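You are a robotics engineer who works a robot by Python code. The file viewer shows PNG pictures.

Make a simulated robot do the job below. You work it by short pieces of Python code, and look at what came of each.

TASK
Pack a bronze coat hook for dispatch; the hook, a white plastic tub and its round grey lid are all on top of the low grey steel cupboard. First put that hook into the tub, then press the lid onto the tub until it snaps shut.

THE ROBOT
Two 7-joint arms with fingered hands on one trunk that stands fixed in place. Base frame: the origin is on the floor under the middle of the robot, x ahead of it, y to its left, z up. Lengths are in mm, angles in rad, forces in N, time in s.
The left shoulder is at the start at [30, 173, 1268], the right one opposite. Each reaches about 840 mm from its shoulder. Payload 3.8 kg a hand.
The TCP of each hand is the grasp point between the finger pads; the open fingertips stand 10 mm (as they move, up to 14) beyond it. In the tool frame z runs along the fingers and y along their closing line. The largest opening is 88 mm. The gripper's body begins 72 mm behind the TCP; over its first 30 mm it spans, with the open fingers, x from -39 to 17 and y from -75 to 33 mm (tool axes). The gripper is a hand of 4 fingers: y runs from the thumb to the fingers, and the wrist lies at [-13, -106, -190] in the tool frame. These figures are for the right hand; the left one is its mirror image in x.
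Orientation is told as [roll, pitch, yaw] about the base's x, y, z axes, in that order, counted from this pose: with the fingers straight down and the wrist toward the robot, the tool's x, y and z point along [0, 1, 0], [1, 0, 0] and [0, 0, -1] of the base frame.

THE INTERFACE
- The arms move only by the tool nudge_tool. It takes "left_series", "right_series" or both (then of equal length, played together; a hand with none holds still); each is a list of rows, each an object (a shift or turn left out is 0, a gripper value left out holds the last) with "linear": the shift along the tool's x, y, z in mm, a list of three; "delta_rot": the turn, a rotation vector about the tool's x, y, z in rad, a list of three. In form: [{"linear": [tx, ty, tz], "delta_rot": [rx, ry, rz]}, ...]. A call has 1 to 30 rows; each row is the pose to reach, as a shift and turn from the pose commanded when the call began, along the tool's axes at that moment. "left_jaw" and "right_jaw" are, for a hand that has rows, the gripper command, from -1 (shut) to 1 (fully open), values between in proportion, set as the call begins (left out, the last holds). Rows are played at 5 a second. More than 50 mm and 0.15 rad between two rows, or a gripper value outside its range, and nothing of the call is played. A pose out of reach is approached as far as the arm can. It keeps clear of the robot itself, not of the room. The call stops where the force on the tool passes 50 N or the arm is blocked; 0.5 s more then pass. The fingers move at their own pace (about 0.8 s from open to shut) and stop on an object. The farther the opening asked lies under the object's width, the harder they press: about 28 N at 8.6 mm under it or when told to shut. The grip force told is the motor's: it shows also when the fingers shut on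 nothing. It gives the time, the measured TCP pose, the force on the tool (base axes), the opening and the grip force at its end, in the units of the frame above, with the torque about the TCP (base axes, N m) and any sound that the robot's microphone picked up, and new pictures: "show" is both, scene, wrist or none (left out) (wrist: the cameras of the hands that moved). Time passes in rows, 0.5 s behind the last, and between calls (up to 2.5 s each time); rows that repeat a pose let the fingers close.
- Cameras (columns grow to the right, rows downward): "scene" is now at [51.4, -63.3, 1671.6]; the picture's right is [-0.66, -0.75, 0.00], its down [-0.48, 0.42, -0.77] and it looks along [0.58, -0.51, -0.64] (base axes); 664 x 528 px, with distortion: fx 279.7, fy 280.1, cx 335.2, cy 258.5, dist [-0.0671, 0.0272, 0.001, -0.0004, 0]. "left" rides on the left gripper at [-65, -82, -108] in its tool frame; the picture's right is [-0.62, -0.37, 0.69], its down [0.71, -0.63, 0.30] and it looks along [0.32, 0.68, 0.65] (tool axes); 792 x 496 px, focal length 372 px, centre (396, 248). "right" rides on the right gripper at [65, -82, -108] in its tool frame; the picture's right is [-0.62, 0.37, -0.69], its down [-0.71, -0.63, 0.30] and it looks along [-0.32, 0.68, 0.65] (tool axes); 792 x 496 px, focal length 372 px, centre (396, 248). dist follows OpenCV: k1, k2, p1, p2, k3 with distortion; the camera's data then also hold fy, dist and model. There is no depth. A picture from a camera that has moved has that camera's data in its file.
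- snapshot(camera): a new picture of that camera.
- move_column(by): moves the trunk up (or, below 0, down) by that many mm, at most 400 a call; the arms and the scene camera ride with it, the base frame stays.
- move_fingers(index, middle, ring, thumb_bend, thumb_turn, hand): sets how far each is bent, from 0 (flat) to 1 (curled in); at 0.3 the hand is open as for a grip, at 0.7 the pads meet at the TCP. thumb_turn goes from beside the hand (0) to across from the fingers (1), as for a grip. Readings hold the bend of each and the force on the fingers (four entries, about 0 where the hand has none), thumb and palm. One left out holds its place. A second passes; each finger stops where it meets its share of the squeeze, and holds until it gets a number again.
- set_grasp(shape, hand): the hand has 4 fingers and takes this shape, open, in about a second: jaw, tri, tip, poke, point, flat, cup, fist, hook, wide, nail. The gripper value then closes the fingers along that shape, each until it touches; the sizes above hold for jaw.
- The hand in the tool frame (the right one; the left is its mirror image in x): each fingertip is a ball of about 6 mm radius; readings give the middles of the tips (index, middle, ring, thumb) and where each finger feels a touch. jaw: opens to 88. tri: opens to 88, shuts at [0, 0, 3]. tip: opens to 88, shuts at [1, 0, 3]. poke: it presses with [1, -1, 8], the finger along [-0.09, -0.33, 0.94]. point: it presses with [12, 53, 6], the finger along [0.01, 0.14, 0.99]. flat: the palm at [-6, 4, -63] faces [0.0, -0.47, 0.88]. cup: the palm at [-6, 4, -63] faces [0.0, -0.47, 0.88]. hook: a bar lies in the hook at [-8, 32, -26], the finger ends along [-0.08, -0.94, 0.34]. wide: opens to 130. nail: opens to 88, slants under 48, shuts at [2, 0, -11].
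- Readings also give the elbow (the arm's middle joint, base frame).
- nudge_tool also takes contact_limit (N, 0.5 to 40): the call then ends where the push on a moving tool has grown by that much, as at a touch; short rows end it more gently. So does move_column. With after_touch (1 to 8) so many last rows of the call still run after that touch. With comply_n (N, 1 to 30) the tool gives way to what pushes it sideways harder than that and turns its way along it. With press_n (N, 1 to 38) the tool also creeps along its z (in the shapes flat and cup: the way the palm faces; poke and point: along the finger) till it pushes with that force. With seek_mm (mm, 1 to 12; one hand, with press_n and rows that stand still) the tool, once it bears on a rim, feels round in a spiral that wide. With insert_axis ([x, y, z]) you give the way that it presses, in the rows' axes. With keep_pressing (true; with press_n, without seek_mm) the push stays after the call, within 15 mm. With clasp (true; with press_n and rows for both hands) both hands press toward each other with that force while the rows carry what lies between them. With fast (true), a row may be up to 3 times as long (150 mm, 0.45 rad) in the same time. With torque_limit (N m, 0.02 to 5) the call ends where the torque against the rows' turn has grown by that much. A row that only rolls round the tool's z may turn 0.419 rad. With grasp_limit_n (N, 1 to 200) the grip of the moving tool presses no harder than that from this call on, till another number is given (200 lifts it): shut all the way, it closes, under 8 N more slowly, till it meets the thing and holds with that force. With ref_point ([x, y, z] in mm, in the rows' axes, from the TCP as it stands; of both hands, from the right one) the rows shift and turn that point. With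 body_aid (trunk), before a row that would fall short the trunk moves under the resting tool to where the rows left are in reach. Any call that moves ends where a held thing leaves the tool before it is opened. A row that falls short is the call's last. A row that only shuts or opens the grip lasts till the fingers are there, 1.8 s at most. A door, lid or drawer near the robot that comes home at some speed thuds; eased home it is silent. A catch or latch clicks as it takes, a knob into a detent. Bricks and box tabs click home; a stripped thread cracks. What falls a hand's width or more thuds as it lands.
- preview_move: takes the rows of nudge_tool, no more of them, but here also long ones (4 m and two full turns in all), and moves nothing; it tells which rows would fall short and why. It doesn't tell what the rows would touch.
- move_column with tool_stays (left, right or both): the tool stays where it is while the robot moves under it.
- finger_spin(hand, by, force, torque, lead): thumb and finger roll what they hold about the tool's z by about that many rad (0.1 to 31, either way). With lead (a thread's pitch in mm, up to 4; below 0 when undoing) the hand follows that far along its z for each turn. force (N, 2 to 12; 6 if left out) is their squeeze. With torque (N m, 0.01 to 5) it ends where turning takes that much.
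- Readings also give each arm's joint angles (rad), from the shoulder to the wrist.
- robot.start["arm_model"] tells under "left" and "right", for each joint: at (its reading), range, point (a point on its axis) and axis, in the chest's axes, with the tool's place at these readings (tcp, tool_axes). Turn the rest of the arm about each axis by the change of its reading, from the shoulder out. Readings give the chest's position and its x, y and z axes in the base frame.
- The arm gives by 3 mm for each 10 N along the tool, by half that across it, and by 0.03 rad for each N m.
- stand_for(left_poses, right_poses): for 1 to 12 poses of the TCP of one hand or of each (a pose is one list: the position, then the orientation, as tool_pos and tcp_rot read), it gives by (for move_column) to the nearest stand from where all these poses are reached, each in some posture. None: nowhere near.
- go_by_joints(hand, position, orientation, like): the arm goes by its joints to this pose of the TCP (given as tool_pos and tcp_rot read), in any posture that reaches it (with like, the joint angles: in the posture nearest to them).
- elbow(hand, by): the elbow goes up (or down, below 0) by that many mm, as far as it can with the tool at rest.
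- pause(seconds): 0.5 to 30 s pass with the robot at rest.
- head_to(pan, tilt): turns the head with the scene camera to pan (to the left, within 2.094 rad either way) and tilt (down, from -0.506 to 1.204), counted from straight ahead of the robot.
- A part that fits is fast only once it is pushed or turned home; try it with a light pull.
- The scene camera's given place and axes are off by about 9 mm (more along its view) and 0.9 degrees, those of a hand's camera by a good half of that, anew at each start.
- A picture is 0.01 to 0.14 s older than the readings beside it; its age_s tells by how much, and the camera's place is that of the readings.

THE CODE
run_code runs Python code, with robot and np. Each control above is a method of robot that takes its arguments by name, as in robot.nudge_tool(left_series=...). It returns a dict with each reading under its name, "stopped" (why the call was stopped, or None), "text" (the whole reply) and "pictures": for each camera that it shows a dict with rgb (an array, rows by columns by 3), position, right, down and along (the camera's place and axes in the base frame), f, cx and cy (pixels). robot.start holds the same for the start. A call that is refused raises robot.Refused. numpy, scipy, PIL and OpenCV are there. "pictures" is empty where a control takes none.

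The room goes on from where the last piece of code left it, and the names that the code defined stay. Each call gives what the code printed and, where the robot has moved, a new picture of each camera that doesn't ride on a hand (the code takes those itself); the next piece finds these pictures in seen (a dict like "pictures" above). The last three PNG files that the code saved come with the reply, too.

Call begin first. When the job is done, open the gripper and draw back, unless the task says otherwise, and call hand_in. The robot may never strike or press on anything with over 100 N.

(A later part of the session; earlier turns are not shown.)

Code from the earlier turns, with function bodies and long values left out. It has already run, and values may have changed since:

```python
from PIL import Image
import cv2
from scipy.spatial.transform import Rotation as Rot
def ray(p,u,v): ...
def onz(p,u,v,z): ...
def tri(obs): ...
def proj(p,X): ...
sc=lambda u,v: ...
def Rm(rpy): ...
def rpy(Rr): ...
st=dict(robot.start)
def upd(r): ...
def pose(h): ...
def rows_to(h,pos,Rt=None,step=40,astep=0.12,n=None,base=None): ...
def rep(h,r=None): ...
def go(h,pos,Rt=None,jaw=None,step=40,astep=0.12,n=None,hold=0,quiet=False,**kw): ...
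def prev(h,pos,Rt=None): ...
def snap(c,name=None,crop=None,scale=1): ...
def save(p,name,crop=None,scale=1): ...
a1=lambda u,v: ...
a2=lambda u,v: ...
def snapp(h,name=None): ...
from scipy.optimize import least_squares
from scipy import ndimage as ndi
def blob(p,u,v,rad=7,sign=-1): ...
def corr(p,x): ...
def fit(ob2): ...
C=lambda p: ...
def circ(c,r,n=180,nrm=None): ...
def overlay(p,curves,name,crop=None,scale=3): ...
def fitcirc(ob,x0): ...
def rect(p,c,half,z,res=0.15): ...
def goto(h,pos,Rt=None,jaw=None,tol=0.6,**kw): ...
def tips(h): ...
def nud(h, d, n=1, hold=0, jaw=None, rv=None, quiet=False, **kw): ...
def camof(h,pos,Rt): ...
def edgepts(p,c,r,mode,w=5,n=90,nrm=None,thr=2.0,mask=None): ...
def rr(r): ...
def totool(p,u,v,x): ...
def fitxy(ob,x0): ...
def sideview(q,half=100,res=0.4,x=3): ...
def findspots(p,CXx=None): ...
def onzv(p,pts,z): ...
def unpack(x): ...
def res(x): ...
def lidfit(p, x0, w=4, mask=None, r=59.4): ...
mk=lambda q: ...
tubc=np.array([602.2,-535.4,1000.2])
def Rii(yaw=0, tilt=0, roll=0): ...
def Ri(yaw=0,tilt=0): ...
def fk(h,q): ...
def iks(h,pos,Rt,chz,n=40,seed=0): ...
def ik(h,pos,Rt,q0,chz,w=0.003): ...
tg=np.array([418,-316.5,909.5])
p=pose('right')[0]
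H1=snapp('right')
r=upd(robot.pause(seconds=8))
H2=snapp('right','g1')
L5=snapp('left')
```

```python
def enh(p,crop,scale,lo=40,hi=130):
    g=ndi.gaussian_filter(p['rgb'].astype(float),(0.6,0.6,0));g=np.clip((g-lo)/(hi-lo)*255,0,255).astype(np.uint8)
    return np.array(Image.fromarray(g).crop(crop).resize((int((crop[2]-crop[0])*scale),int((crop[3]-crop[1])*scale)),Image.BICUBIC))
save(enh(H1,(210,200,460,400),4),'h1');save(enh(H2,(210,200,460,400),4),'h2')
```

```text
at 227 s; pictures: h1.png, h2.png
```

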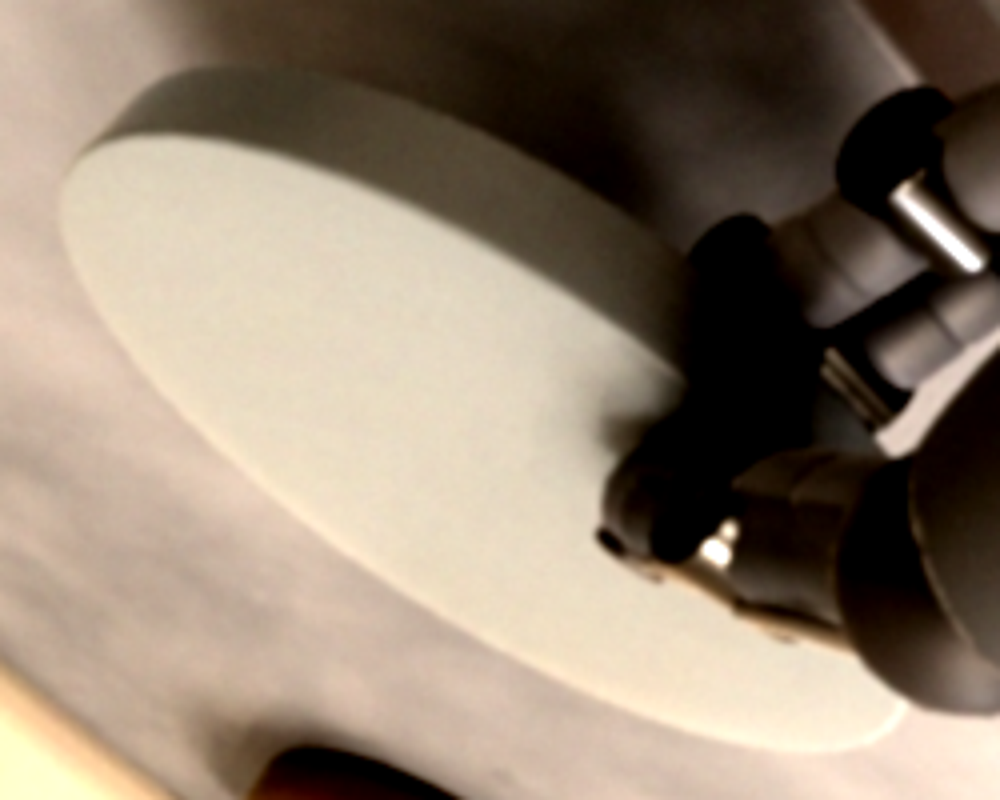

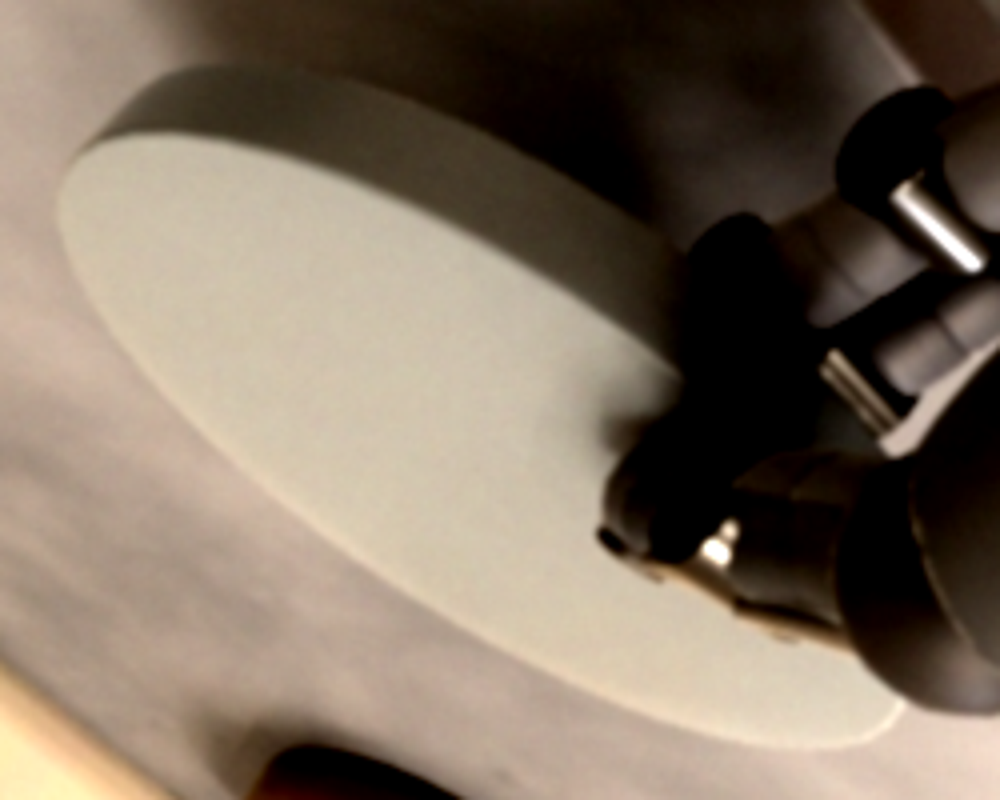

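```python
def tcam(p):
    pp,Rc=p['tcp'];q=C(p)
    return dict(q,position=Rc.T@(q['position']-pp),right=Rc.T@q['right'],down=Rc.T@q['down'],along=Rc.T@q['along'])
def circ3(c,n,r,m=360):
    n=np.array(n)/np.linalg.norm(n);a=np.cross(n,[0.3,0.5,0.1]);a/=np.linalg.norm(a);b=np.cross(n,a);t=np.linspace(0,2*np.pi,m,endpoint=False)
    return np.array(c)+r*(np.outer(np.cos(t),a)+np.outer(np.sin(t),b))
def pdist(q,curve,pts):
    a=proj(q,curve);b=np.roll(a,-1,0);out=[]
    for P in pts:
        i=np.argmin(np.linalg.norm((a+b)/2-P,axis=1));t=b[i]-a[i];t/=np.linalg.norm(t);out.append(t[0]*(P-a[i])[1]-t[1]*(P-a[i])[0])
    return np.array(out)
cv=lambda L:np.array(L)/4-.5+[210,200]
top=cv([(58,215),(80,155),(160,131),(300,162),(450,230),(600,322),(670,372),(100,315),(200,435),(350,555),(500,648),(650,716),(810,748),(870,738),(905,705)]);bot=cv([(230,64),(350,82),(500,140),(620,210)])
qt=tcam(H2)
def nrm(x): n=np.array([x[3],-1,x[4]]);return n/np.linalg.norm(n)
def res(x): return np.concatenate([pdist(qt,circ3(x[:3],nrm(x),59.3),top),pdist(qt,circ3(x[:3]-nrm(x)*x[5],nrm(x),59.3),bot)])
s=least_squares(res,[0,5,48,0,0.12,9]);print(s.x.round(3),s.fun.round(1));LT=s.x[:3].copy();LN=nrm(s.x)
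overlay(qt,[circ3(LT,LN,59.3,120),circ3(LT-LN*s.x[5],LN,59.3,120)],'o2',(210,200,460,400),4)
for pos,e in [([520,-260,1010],[0,-0.7,-1.05]),([560,-250,1000],[0,-0.7,-1.15]),([600,-250,1000],[0,-0.7,-1.15]),([560,-280,1000],[0,-0.8,-1.0])]:
    cm=camof('left',pos,Rm(e));print(pos,e,cm['position'].round(),proj(cm,[[547,-535,1001],[657,-535,1001]]).round())
    prev('left',pos,Rm(e))
```

```text
[ 0.727  5.396 47.691 -0.053  0.171 10.745] [-0.3 -0.3  0.8  0.3 -0.3 -0.5 -0.2 -0.   0.6  0.1  0.   0.  -0.5 -0.2  0.5 -0.   0.   0.2 -0.2]
[520, -260, 1010] [0, -0.7, -1.05] [ 398. -178. 1040.] [[526. 119.]
 [458. 188.]]
every row is in reach
left fingertips at the last pose, as now bent (base frame): [[535.0, -297.0, 1041.0], [548.0, -291.0, 1041.0], [559.0, -282.0, 1043.0], [502.0, -228.0, 978.0]]
[560, -250, 1000] [0, -0.7, -1.15] [ 447. -156. 1030.] [[530.  99.]
 [457. 177.]]
every row is in reach
left fingertips at the last pose, as now bent (base frame): [[572.0, -288.0, 1031.0], [585.0, -284.0, 1031.0], [597.0, -276.0, 1033.0], [545.0, -216.0, 968.0]]
[600, -250, 1000] [0, -0.7, -1.15] [ 487. -156. 1030.] [[564.  61.]
 [480. 152.]]
every row is in reach
left fingertips at the last pose, as now bent (base frame): [[612.0, -288.0, 1031.0], [625.0, -283.0, 1031.0], [637.0, -276.0, 1033.0], [585.0, -216.0, 968.0]]
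[560, -280, 1000] [0, -0.8, -1.0] [ 433. -202. 1016.] [[579.  89.]
 [495. 176.]]
every row is in reach
left fingertips at the last pose, as now bent (base frame): [[576.0, -313.0, 1035.0], [588.0, -307.0, 1035.0], [599.0, -297.0, 1037.0], [542.0, -252.0, 965.0]]
at 227 s; pictures: scene, o2.png
```

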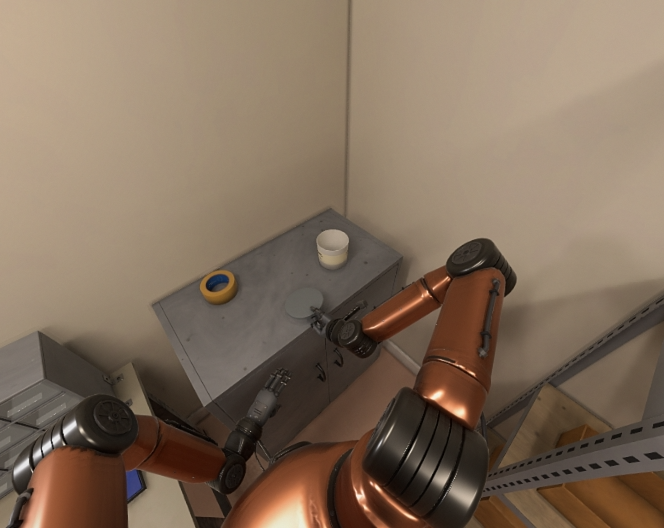

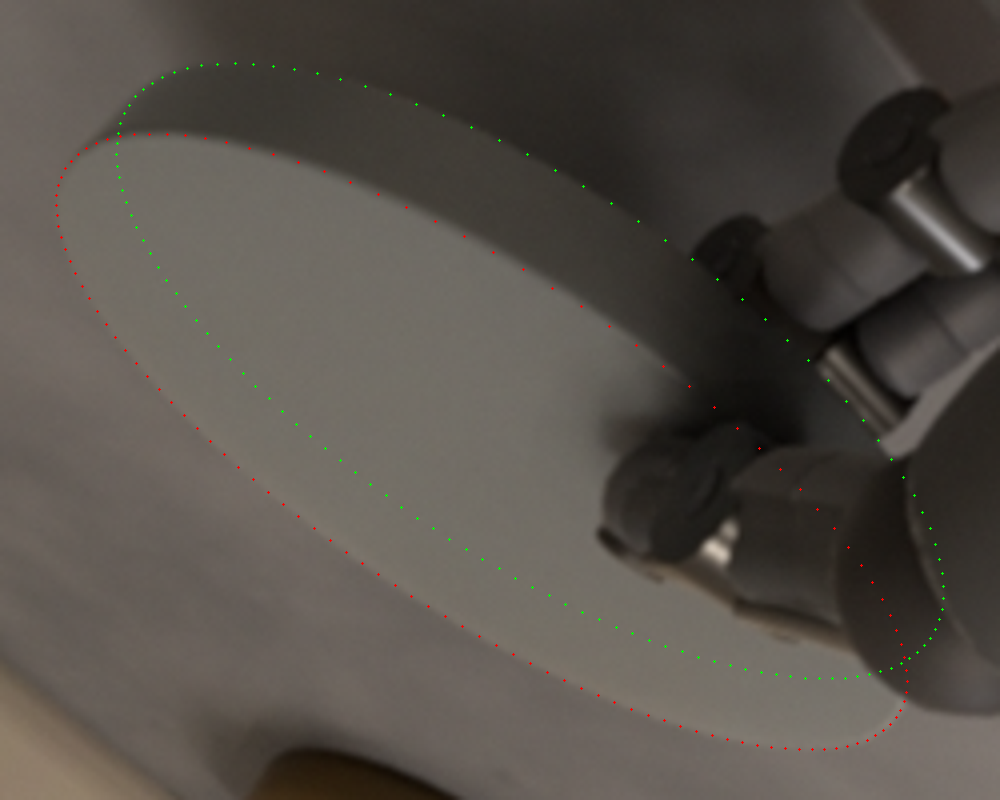

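```python
def Rlid(n_w,yaw=0):
    Rb=Rii(yaw);a=Rb@LN;n_w=np.array(n_w)/np.linalg.norm(n_w);ax=np.cross(a,n_w)
    return Rot.from_rotvec(ax/np.linalg.norm(ax)*np.arcsin(np.linalg.norm(ax))).as_matrix()@Rb
Rl=Rlid([0,0,1])
go('right',[460,-330,1040],Rl,step=15,astep=0.04)
prev('right',[470,-535,1045],Rl)
go('right',[470,-535,1045],Rl,step=18,hold=2)
print(st['right_joint angles'],st['right_elbow'],st['chest position'])
H3=snapp('right','g1')
go('left',[350,-130,1020],None,step=30)
go('left',[590,-260,995],Rm([0,-0.75,-1.12]),step=25,hold=2)
L6=snapp('left','l3');print(L6['position'],st['chest position']);rep('right')
```

```text
right pos [460.7, -330.0, 1040.6] rot [-2.826, 1.39, 0.311] F [0.5, -0.3, 0.4] M [0.0, -0.07, -0.01] w 0.0 g 10.8 ff [5.5, 4.7, 0.0, 0.1, 10.2, 0.0] stopped None
every row is in reach
right fingertips at the last pose, as now bent (base frame): [[473.0, -542.0, 1041.0], [473.0, -528.0, 1041.0], [414.0, -514.0, 1040.0], [470.0, -535.0, 1052.0]]
right pos [469.6, -534.3, 1044.6] rot [-2.816, 1.392, 0.324] F [-0.6, 0.0, 0.6] M [0.0, 0.04, 0.01] w 0.0 g 10.9 ff [5.4, 4.8, 0.1, 0.0, 10.2, 0.0] stopped None
[1.778, 1.201, 1.169, 1.773, -0.663, 0.01, 2.222] [0.3, -494.3, 1252.1] [-0.8, -0.7, 1260.5]
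left pos [348.4, -131.1, 1020.6] rot [-0.002, -0.798, -1.159] F [0.2, 0.2, 0.1] M [-0.02, -0.05, 0.04] w 87.5 g 0.1 ff [0.0, 0.0, 0.0, 0.0, 0.1, 0.1] stopped None
left pos [594.2, -258.9, 996.0] rot [0.002, -0.753, -1.122] F [0.0, -0.2, -0.2] M [0.02, -0.01, -0.03] w 87.5 g 0.0 ff [0.0, 0.1, 0.0, 0.0, 0.0, 0.0] stopped None
[ 475.1 -166.  1019.7] [-0.4, -1.3, 1258.2]
right pos [469.5, -534.3, 1044.8] rot [-2.816, 1.391, 0.321] F [0.7, -1.1, 0.3] M [-0.01, 0.02, -0.01] w 0.0 g 11.3 ff [5.5, 5.3, 0.1, 0.1, 10.7, 0.0] stopped None
at 237 s; pictures: scene, g1.png, l3.png
```

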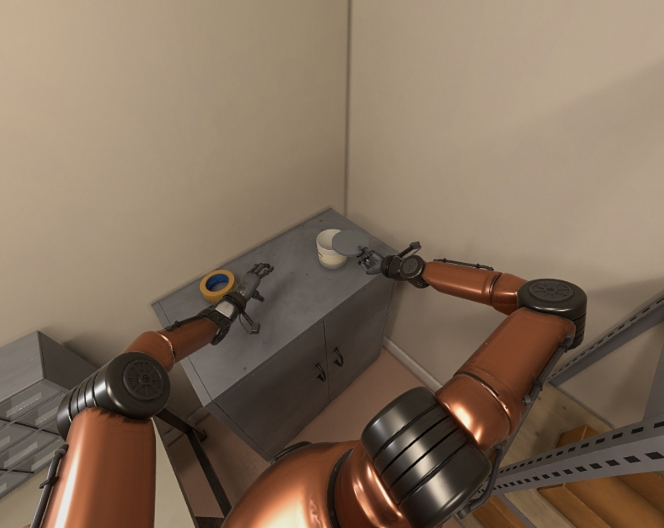

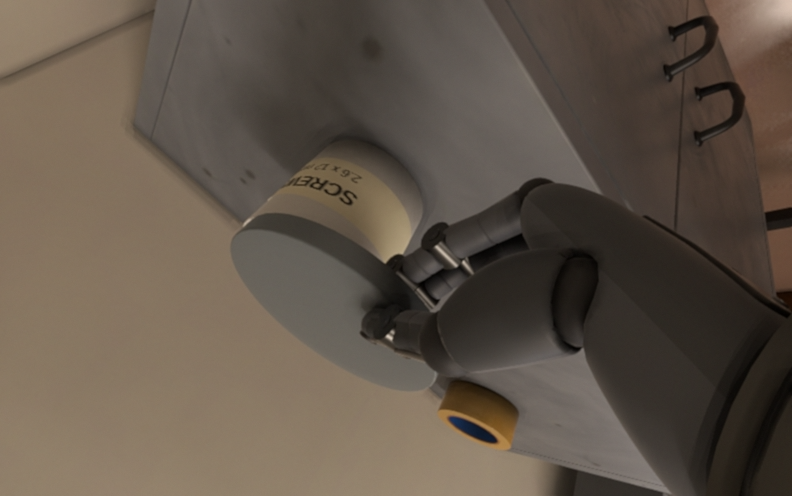

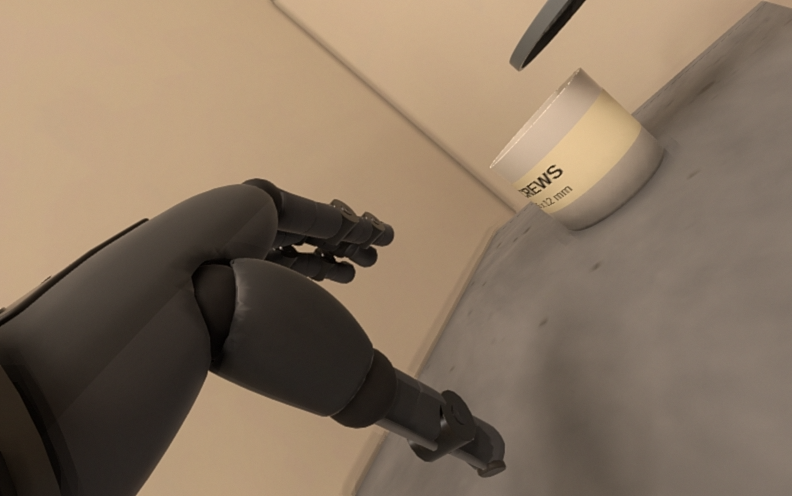

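```python
go('left',[585,-262,992],Rm([0,-0.78,-1.25]),step=25,hold=2)
def level(q,target,half=(120,70),res=0.25):
    o=np.array(q['position']);f=np.array(target)-o;D=np.linalg.norm(f);f/=D;rt=np.cross(f,[0,0,1]);rt/=np.linalg.norm(rt);dn=np.cross(f,rt)
    W,H=int(2*half[0]/res),int(2*half[1]/res);v=dict(position=o,right=rt,down=dn,along=f,f=D/res,cx=W/2,cy=H/2)
    ii,jj=np.mgrid[0:H,0:W];X=o+f+((jj-W/2)/v['f'])[...,None]*rt+((ii-H/2)/v['f'])[...,None]*dn
    uv=proj(q,X.reshape(-1,3)).reshape(H,W,2).astype(np.float32);v['rgb']=cv2.remap(q['rgb'],uv[...,0],uv[...,1],cv2.INTER_CUBIC);return v
def lidpose(p,x0,show=None,ws=(9,5,3)):
    qt=tcam(p);g=ndi.gaussian_filter(p['rgb'].astype(float),(0.8,0.8,0));x=np.array(x0,float)
    ok=lambda q:(q[0]<372 and not(q[0]>352 and 300<q[1]<350)) or (q[1]>368 and q[0]<432)
    for w in ws:
        obs=[]
        for k in (0,1):
            c3=circ3(x[:3]-k*nrm(x)*10.7,nrm(x),59.3,150);a=proj(qt,c3);t=np.roll(a,-1,0)-np.roll(a,1,0);nn=np.stack([t[:,1],-t[:,0]],1);nn/=np.linalg.norm(nn,axis=1)[:,None]
            rad=c3-(x[:3]-k*nrm(x)*10.7);vis=np.sum(rad*(qt['position']-c3),1)/59.3/np.linalg.norm(qt['position']-c3,axis=1)
            pts=[];s=np.arange(-w-1,w+1.01,0.25)
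            for q,m,vv in zip(a,nn,vis):
                if not ok(q) or (k==1 and vv<0.45) or (k==0 and -0.05<vv<0.35):continue
                v=np.stack([ndi.map_coordinates(g[...,c],[q[1]+s*m[1],q[0]+s*m[0]],order=1) for c in range(3)],1)
                e=np.linalg.norm(v[8:]-v[:-8],axis=1);i=np.argmax(e)
                if e[i]>7 and 0<i<len(e)-1: pts.append(q+s[4+i]*m)
            obs.append(np.array(pts))
        def res(x): return np.concatenate([pdist(qt,circ3(x[:3],nrm(x),59.3),obs[0]),pdist(qt,circ3(x[:3]-nrm(x)*10.7,nrm(x),59.3),obs[1])])
        s=least_squares(res,x[:5],loss='cauchy',f_scale=0.4);x=s.x
    print('lid',x.round(3),len(obs[0]),len(obs[1]),np.median(np.abs(s.fun)).round(2))
    if show: overlay(qt,[circ3(x[:3],nrm(x),59.3,120),circ3(x[:3]-nrm(x)*10.7,nrm(x),59.3,120)],show,(200,170,470,410),4)
    return x
xl=lidpose(H2,s.x[:5]);H4=snapp('right');xl=lidpose(H4,xl,'o2');LT=xl[:3].copy();LN=nrm(xl)
L6=snapp('left');V=level(L6,[560,-535,1010]);pp,Rc=pose('right')
overlay(V,[circ(tubc,55.5,60),circ3(pp+Rc@LT,Rc@LN,59.3,60)],'v',scale=1)
```

```text
left pos [584.5, -261.1, 992.0] rot [-0.003, -0.777, -1.242] F [0.2, -0.2, 0.9] M [-0.01, -0.01, 0.01] w 87.5 g 0.0 ff [0.1, 0.0, 0.1, 0.1, 0.0, 0.0] stopped None
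lid [ 0.468  5.392 47.401 -0.053  0.166] 103 14 0.24
lid [-0.871  6.136 48.509 -0.019  0.167] 110 18 0.21
at 238 s; pictures: scene, o2.png, v.png
```

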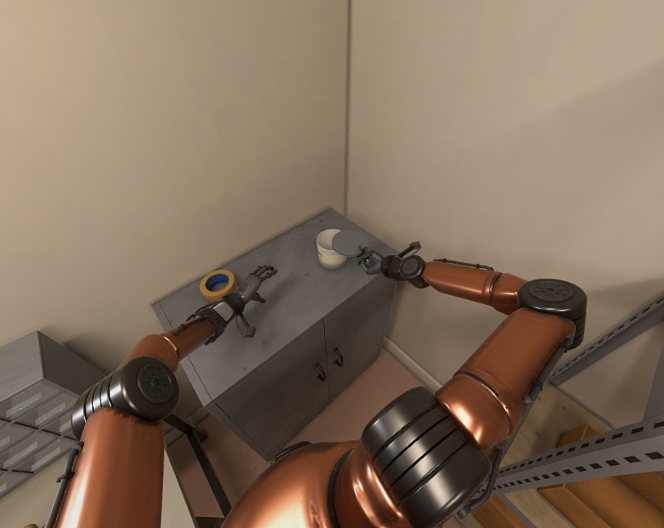

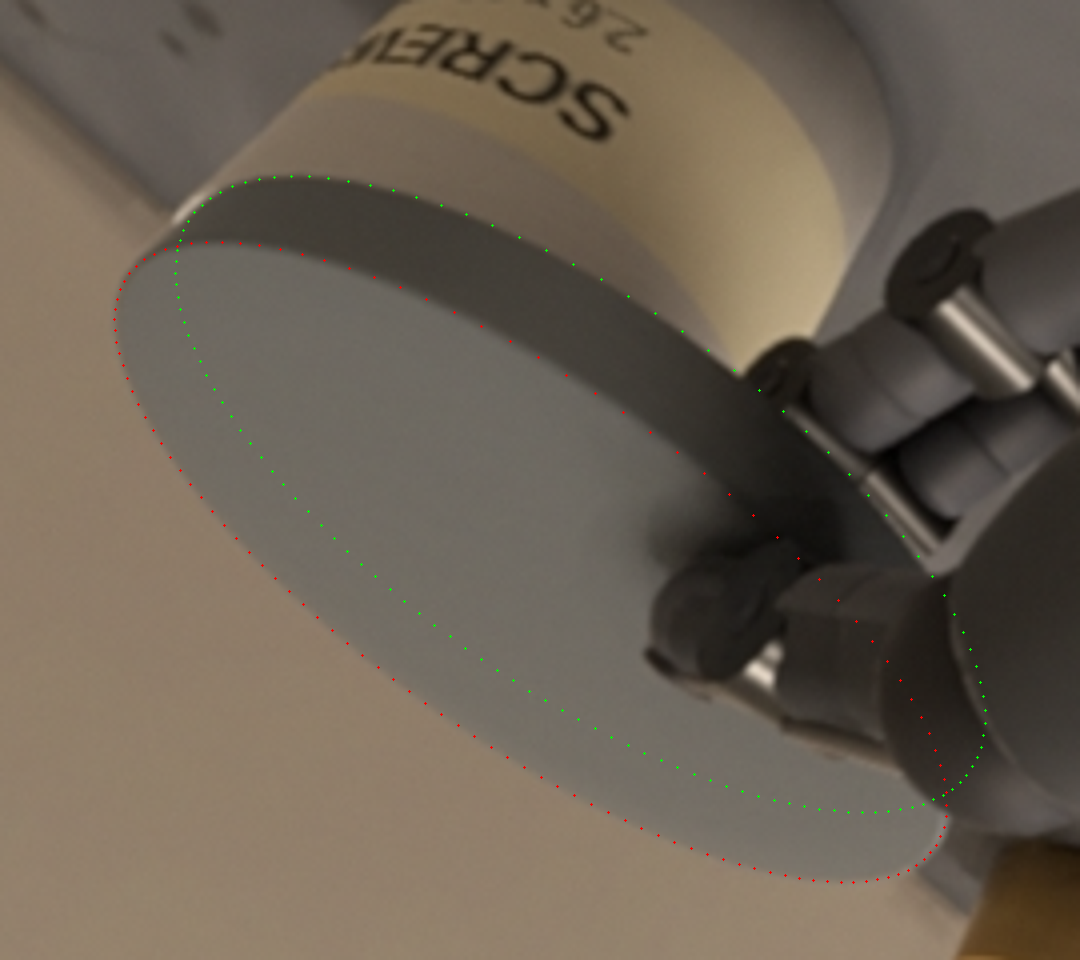

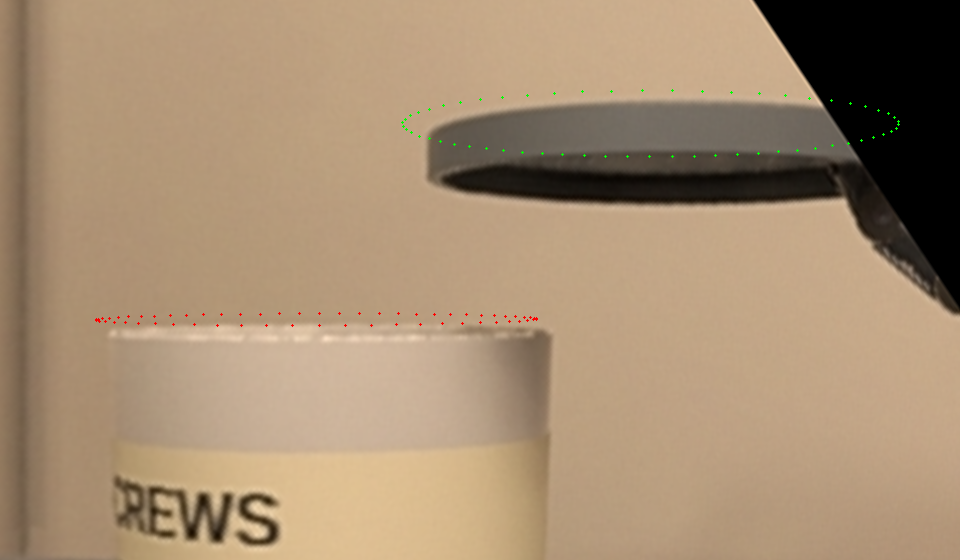

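```python
Rl=Rlid([-0.11,0,1])
def lid_to(c,Rl): return np.array(c)-Rl@LT
c=np.array([tubc[0]-21,tubc[1],1008.8+12])
pt=lid_to(c,Rl);print(pt);prev('right',pt,Rl)
go('right',[pt[0],pt[1],1040],Rl,step=12,astep=0.03)
go('right',pt,Rl,step=6,hold=3,contact_limit=2)
def check():
    global xl,LT,LN,H,V
    H=snapp('right');xl=lidpose(H,xl,ws=(5,3));LT=xl[:3].copy();LN=nrm(xl);pp,Rc=pose('right')
    print('lid world',(pp+Rc@LT).round(1),(Rc@LN).round(3),'tips',tips('right')[:2].tolist())
    overlay(C(H),[circ(tubc,55.5,90),circ(tubc-[0,0,28],54.8,90)],'o2',(200,90,500,410),3)
    V=level(snapp('left'),[580,-535,1000],(100,55),0.2);save(V,'v')
check();print(st['right_elbow'])
```

```text
[ 532.85283419 -536.35990366 1013.50892662]
every row is in reach
right fingertips at the last pose, as now bent (base frame): [[537.0, -544.0, 1009.0], [536.0, -529.0, 1009.0], [478.0, -516.0, 1003.0], [533.0, -537.0, 1020.0]]
right pos [532.9, -538.5, 1039.2] rot [-3.092, 1.296, 0.057] F [-0.9, 0.1, -1.0] M [-0.02, 0.01, 0.03] w 0.0 g 11.1 ff [5.5, 5.3, 0.1, 0.1, 10.7, 0.0] stopped None
right pos [532.9, -533.3, 1014.4] rot [-3.088, 1.298, 0.056] F [0.4, -0.3, -0.9] M [0.0, 0.04, 0.01] w 0.0 g 10.9 ff [5.5, 5.3, 0.1, 0.0, 10.7, 0.0] stopped None
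lid [-1.131  5.298 47.846 -0.017  0.165] 111 11 0.09
lid world [ 580.4 -532.1 1022.2] [-0.109  0.002  0.994] tips [[537.2, -539.6, 1010.0], [537.1, -525.2, 1010.3]]
[45.4, -489.1, 1178.9]
at 241 s; pictures: scene, o2.png, v.png
```

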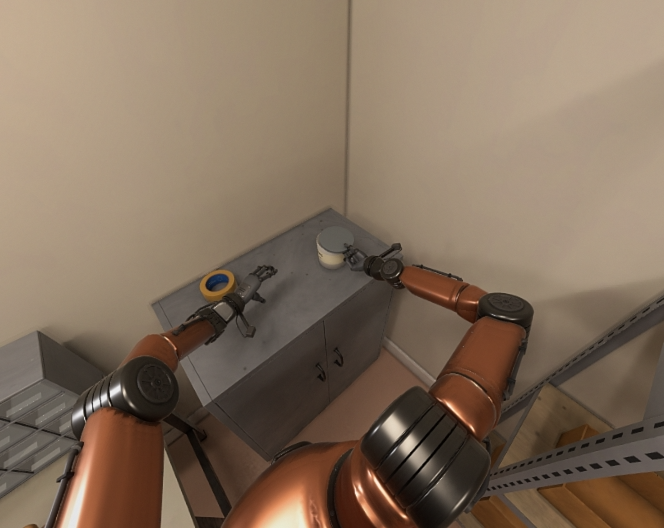

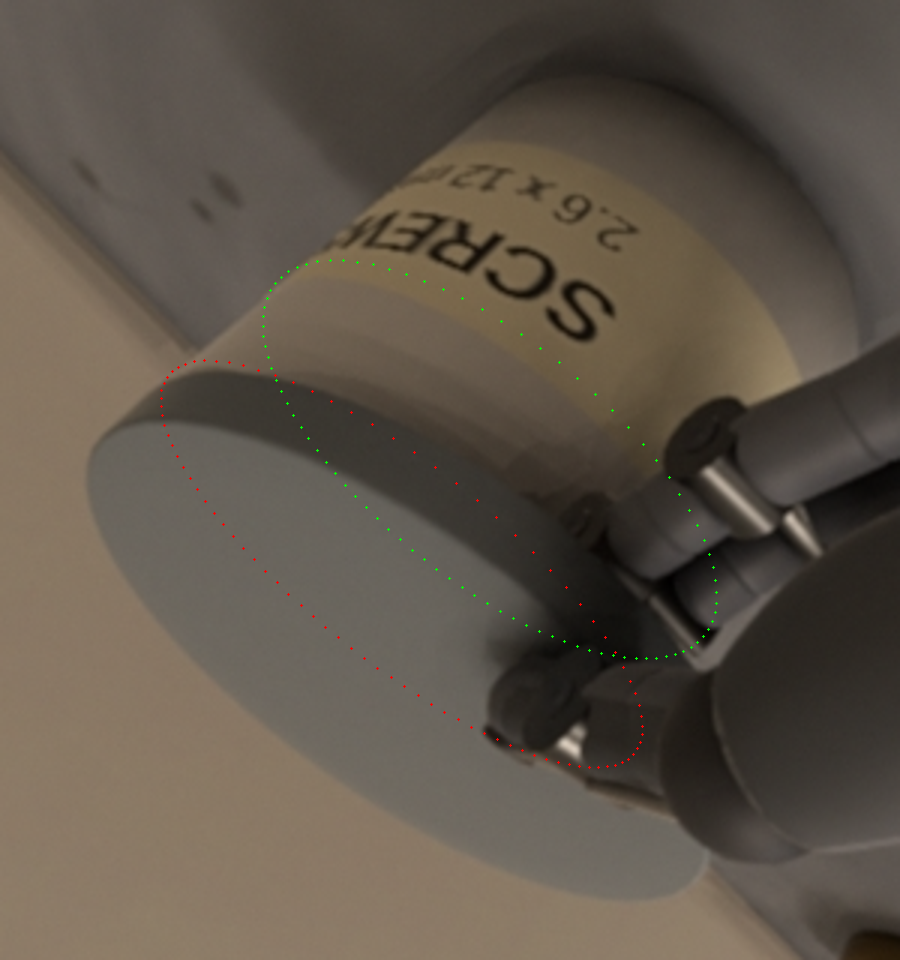

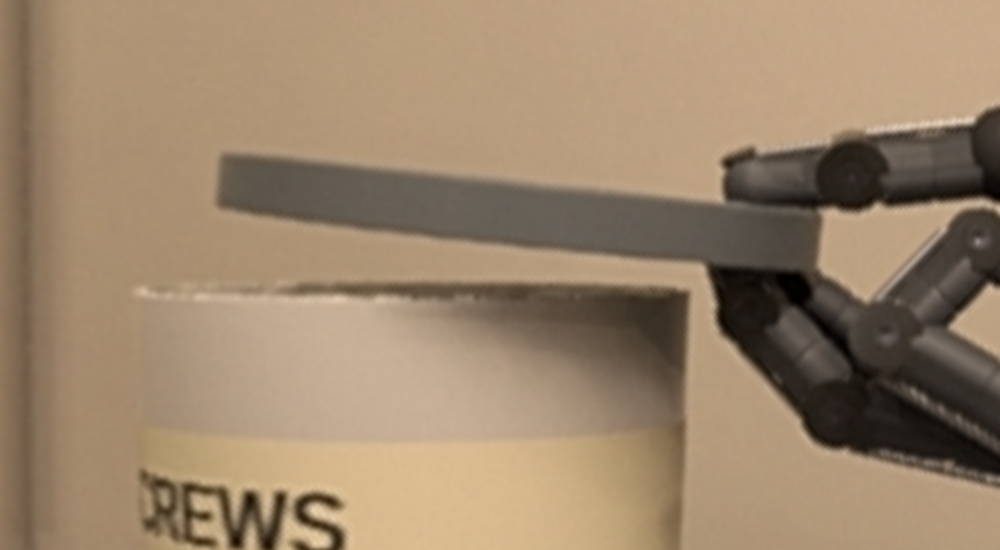

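```python
nud('right',[0,-3.5,0],n=2,hold=1)
nud('right',[0,0,-8],n=4,hold=2,contact_limit=1.5)
check()
```

```text
right pos [531.5, -537.6, 1014.9] rot [-3.086, 1.298, 0.06] F [-0.1, 0.1, 0.3] M [-0.03, 0.03, 0.0] w 0.0 g 11.1 ff [5.4, 5.3, 0.0, 0.0, 10.7, 0.0] stopped None
right pos [533.7, -537.6, 1005.0] rot [-3.088, 1.296, 0.058] F [-1.0, -0.4, -0.6] M [0.01, 0.03, 0.0] w 0.0 g 10.5 ff [5.6, 5.3, 0.0, 0.1, 10.7, 0.0] stopped None
lid [ 0.613  5.255 48.913 -0.015  0.169] 110 13 0.15
lid world [ 582.2 -538.  1013.2] [-0.106  0.     0.994] tips [[538.1, -543.9, 1000.6], [537.8, -529.5, 1000.9]]
at 243 s; pictures: scene, o2.png, v.png
```

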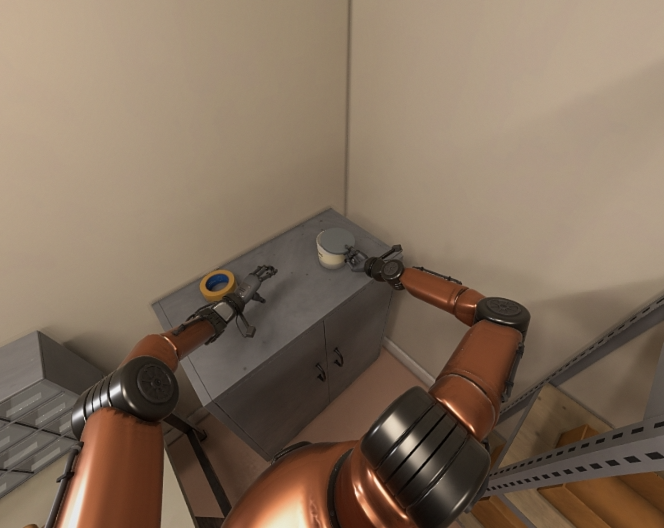

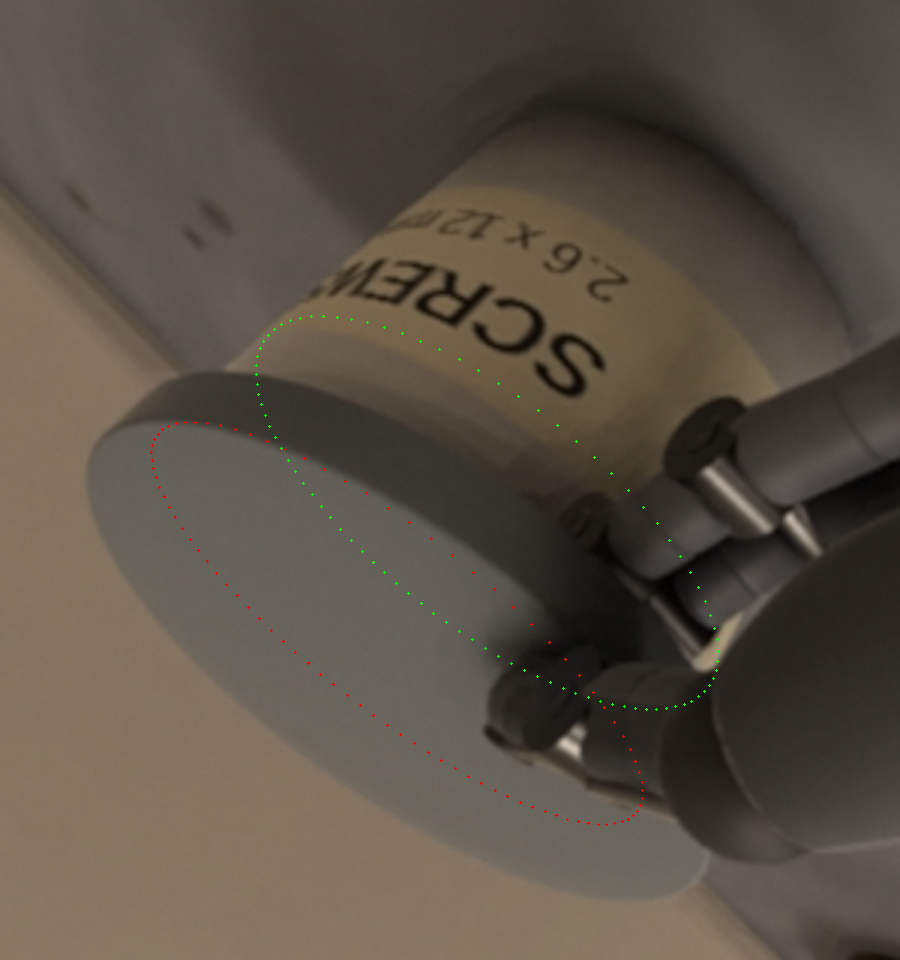

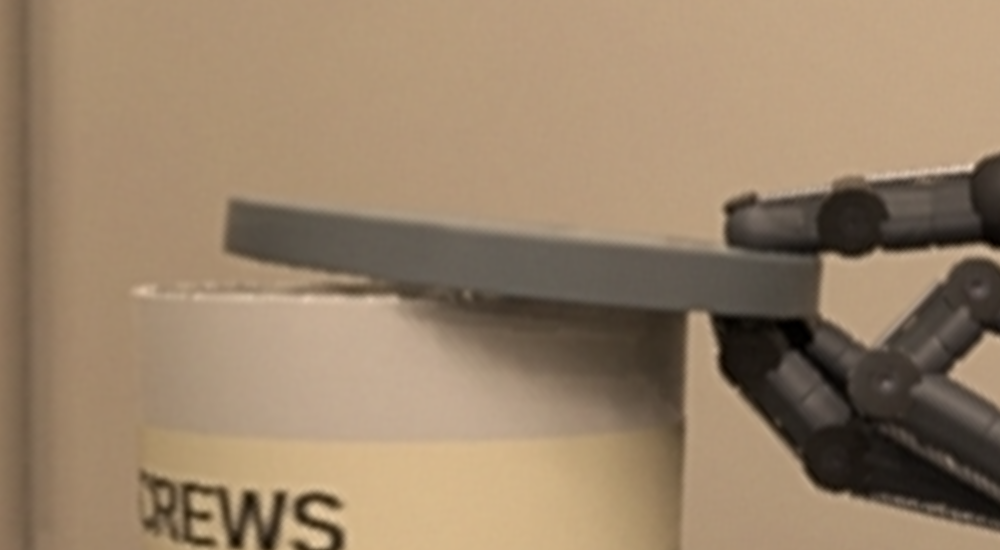

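```python
r=nud('right',[1,1.5,-3],n=3,hold=2,contact_limit=1.5);rr(r)
V0=level(snapp('left'),[580,-535,1000],(100,45),0.2)
r=nud('right',[0,0,0],hold=3,grasp_limit_n=4,jaw=-1);rr(r)
r=upd(robot.move_fingers(thumb_bend=0.45,hand='right'));rep('right');rr(r)
V=level(snapp('left'),[580,-535,1000],(100,45),0.2);save(np.vstack([V0['rgb'],V['rgb']]),'v')
snapp('right','g1');
```

```text
right pos [533.8, -537.1, 1002.3] rot [-3.09, 1.299, 0.06] F [-0.2, -0.3, -0.2] M [0.0, 0.0, 0.0] w 0.0 g 10.6 ff [5.3, 5.2, 0.0, 0.0, 10.5, 0.0] stopped None
right_mean force: [0.23, 0.15, -0.18]
right_fingertips: [[6.4, 5.3, 3.0], [-8.0, 5.2, 2.9], [-20.3, -3.8, -55.1], [-1.2, -6.3, 1.2]]
right_touch: [[7.2, 0.4, 3.6], [-8.1, 1.1, 4.8], -, [0.7, -2.3, 0.5]]
right pos [533.8, -537.1, 1002.4] rot [-3.088, 1.299, 0.059] F [0.2, -0.4, -0.5] M [-0.01, 0.02, 0.03] w 0.0 g 4.0 ff [2.3, 2.3, 0.1, 0.0, 4.5, 0.0] stopped None
right_mean force: [-0.14, -0.06, -0.06]
right_fingertips: [[6.6, 5.0, 4.0], [-6.5, 5.3, 2.9], [-21.6, -3.8, -54.2], [-1.3, -7.0, 1.9]]
right_touch: [[6.8, 6.4, -10.0], [-6.7, 1.0, 4.5], -, [-0.6, -2.5, 1.9]]
right pos [533.8, -537.1, 1002.4] rot [-3.088, 1.299, 0.059] F [0.2, -0.7, 0.0] M [0.01, 0.0, 0.02] w 13.8 g 0.0 ff [0.1, 0.0, 0.0, 0.0, 0.0, 0.1] stopped None
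right_mean force: [-0.1, -0.17, -0.35]
right_fingertips: [[6.9, 5.3, 4.1], [-6.5, 5.3, 2.9], [-21.6, -3.8, -54.2], [-2.2, -21.5, 3.7]]
at 247 s; pictures: scene, v.png, g1.png
```

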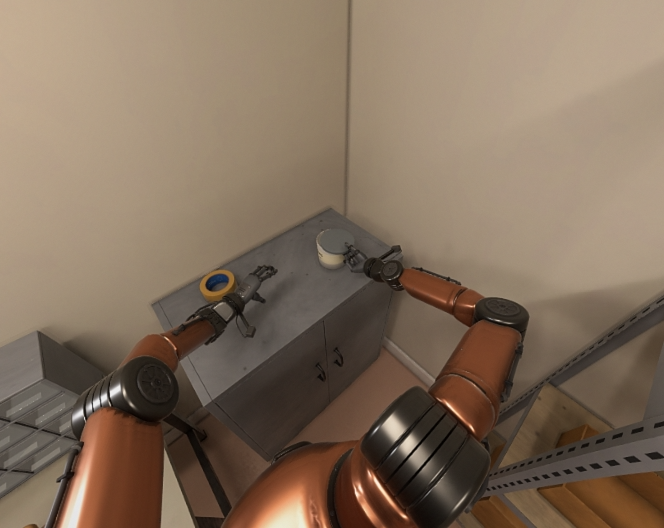

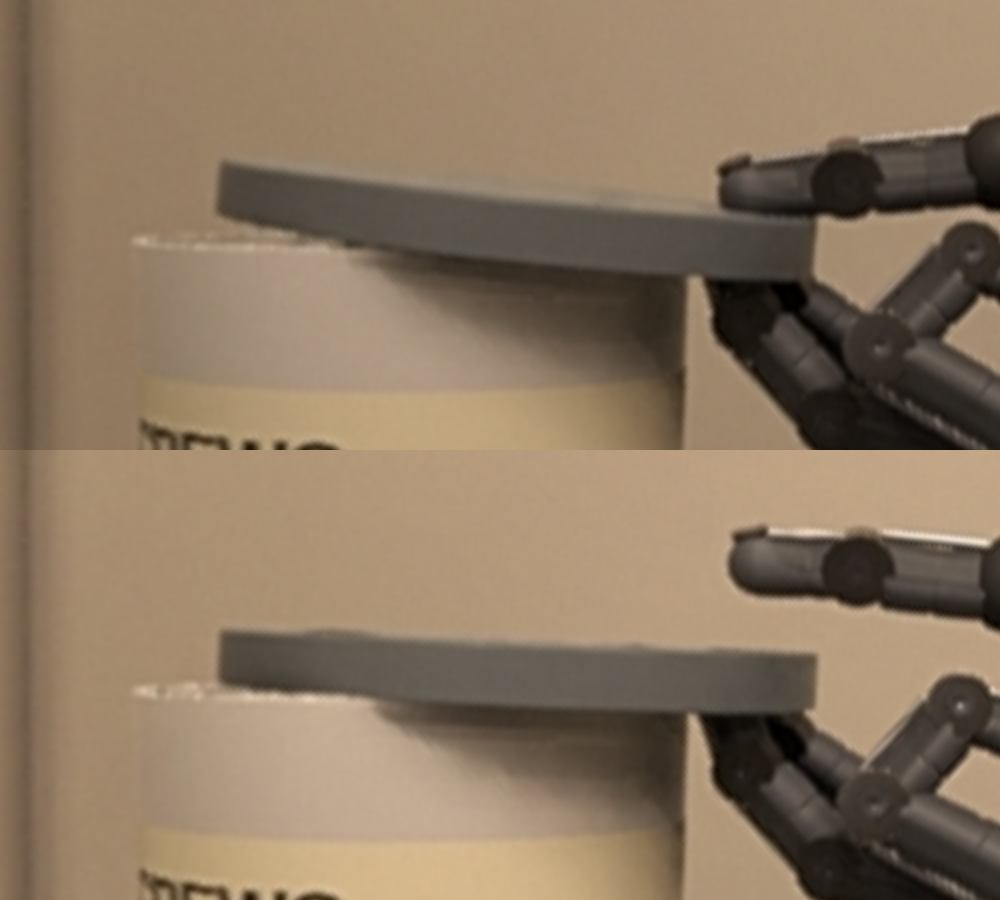

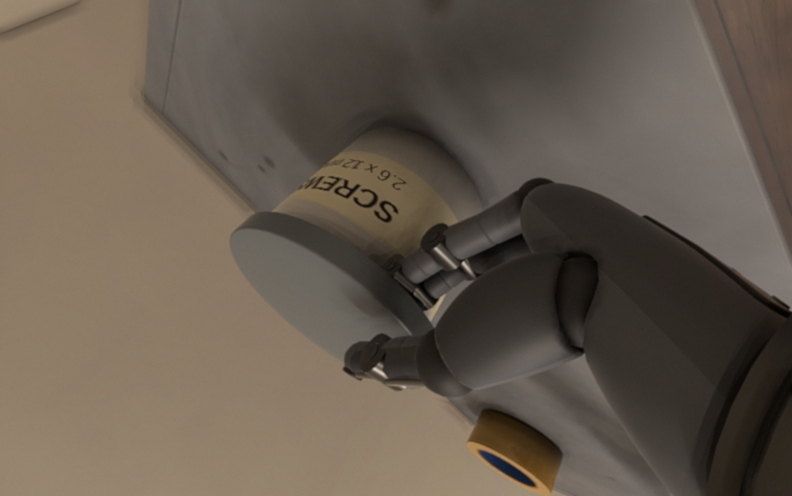

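```python
r=upd(robot.move_fingers(thumb_bend=0.3,hand='right'))
r=nud('right',[-0.5,0,-10],n=6,hold=2)
V0=level(snapp('left'),[580,-535,1000],(100,45),0.2)
if not r['stopped']:
    r=nud('right',[-1,0,-11],n=6,hold=2)
V=level(snapp('left'),[580,-535,1000],(100,45),0.2);save(np.vstack([V0['rgb'],V['rgb']]),'v')
snapp('right','g1');
```

```text
right pos [533.4, -535.8, 992.9] rot [-3.09, 1.297, 0.058] F [0.0, 0.4, 0.1] M [-0.02, -0.01, 0.0] w 41.8 g 0.1 ff [0.0, 0.0, 0.0, 0.0, 0.0, 0.0] stopped None
right pos [531.6, -535.8, 982.0] rot [-3.092, 1.297, 0.058] F [0.5, -0.4, -0.7] M [-0.05, -0.03, 0.0] w 42.1 g 0.1 ff [0.0, 0.0, 0.0, 0.0, 0.0, 0.0] stopped None
at 252 s; pictures: scene, v.png, g1.png
```

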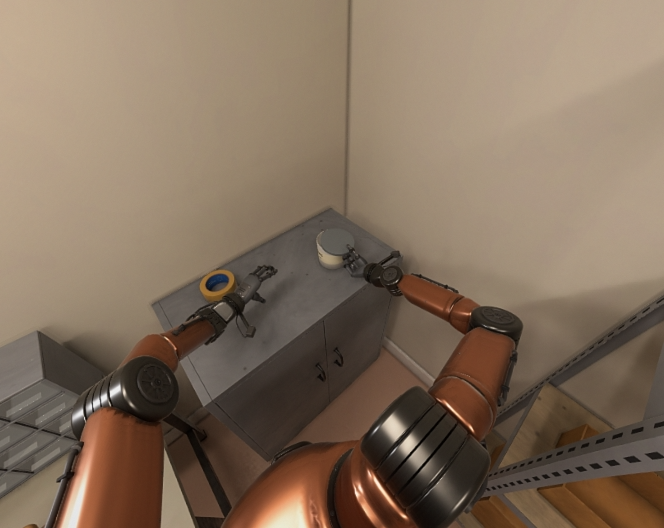

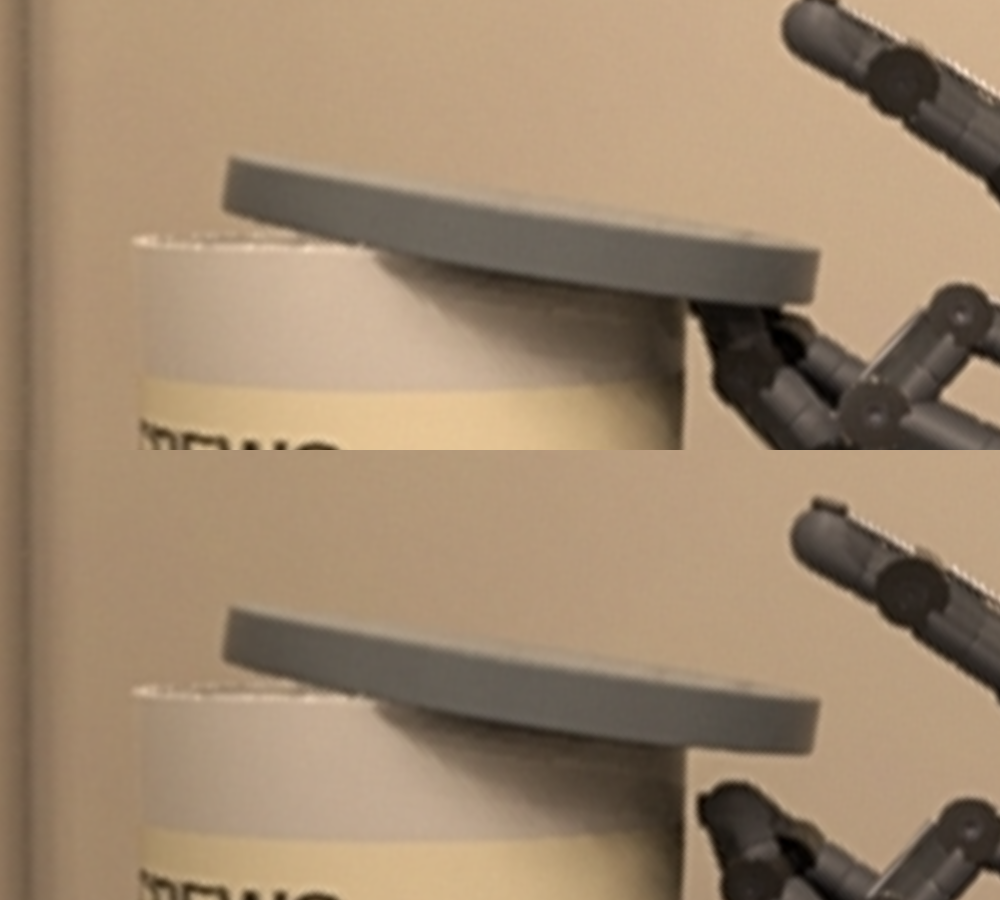

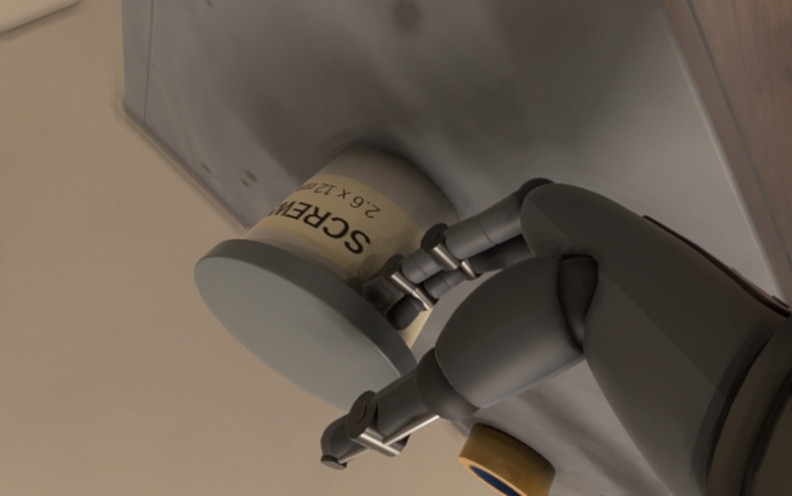

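```python
r=nud('right',[-40,0,0],n=5)
r=nud('right',[-40,60,30],n=4,hold=2)
H5=snapp('right','g1');print(H5['position'],st['right_elbow'])
W=level(C(H5),[590,-535,990],(90,55),0.2);save(W,'w');print(W['right'],W['along'])
V=level(snapp('left'),[590,-535,990],(90,55),0.2);save(V,'v');print(V['right'],V['along'])
```

```text
right pos [493.6, -536.4, 982.1] rot [-3.09, 1.298, 0.057] F [-0.2, 0.4, -0.4] M [-0.01, 0.02, -0.01] w 40.6 g 0.0 ff [0.1, 0.0, 0.0, 0.0, 0.0, 0.0] stopped None
right pos [451.8, -477.4, 1010.1] rot [-3.09, 1.299, 0.06] F [0.0, 0.0, 0.8] M [0.0, 0.0, -0.03] w 41.3 g 0.0 ff [0.1, 0.0, 0.0, 0.0, 0.1, 0.1] stopped None
[ 326.5 -542.6 1059.9] [-25.6, -490.3, 1199.6]
[ 0.02642835 -0.99965071  0.        ] [ 0.96292355  0.02545737 -0.2685706 ]
[-0.95940165 -0.2820434   0.        ] [ 0.2816559  -0.95808354 -0.0524011 ]
at 255 s; pictures: scene, g1.png, w.png, v.png
```

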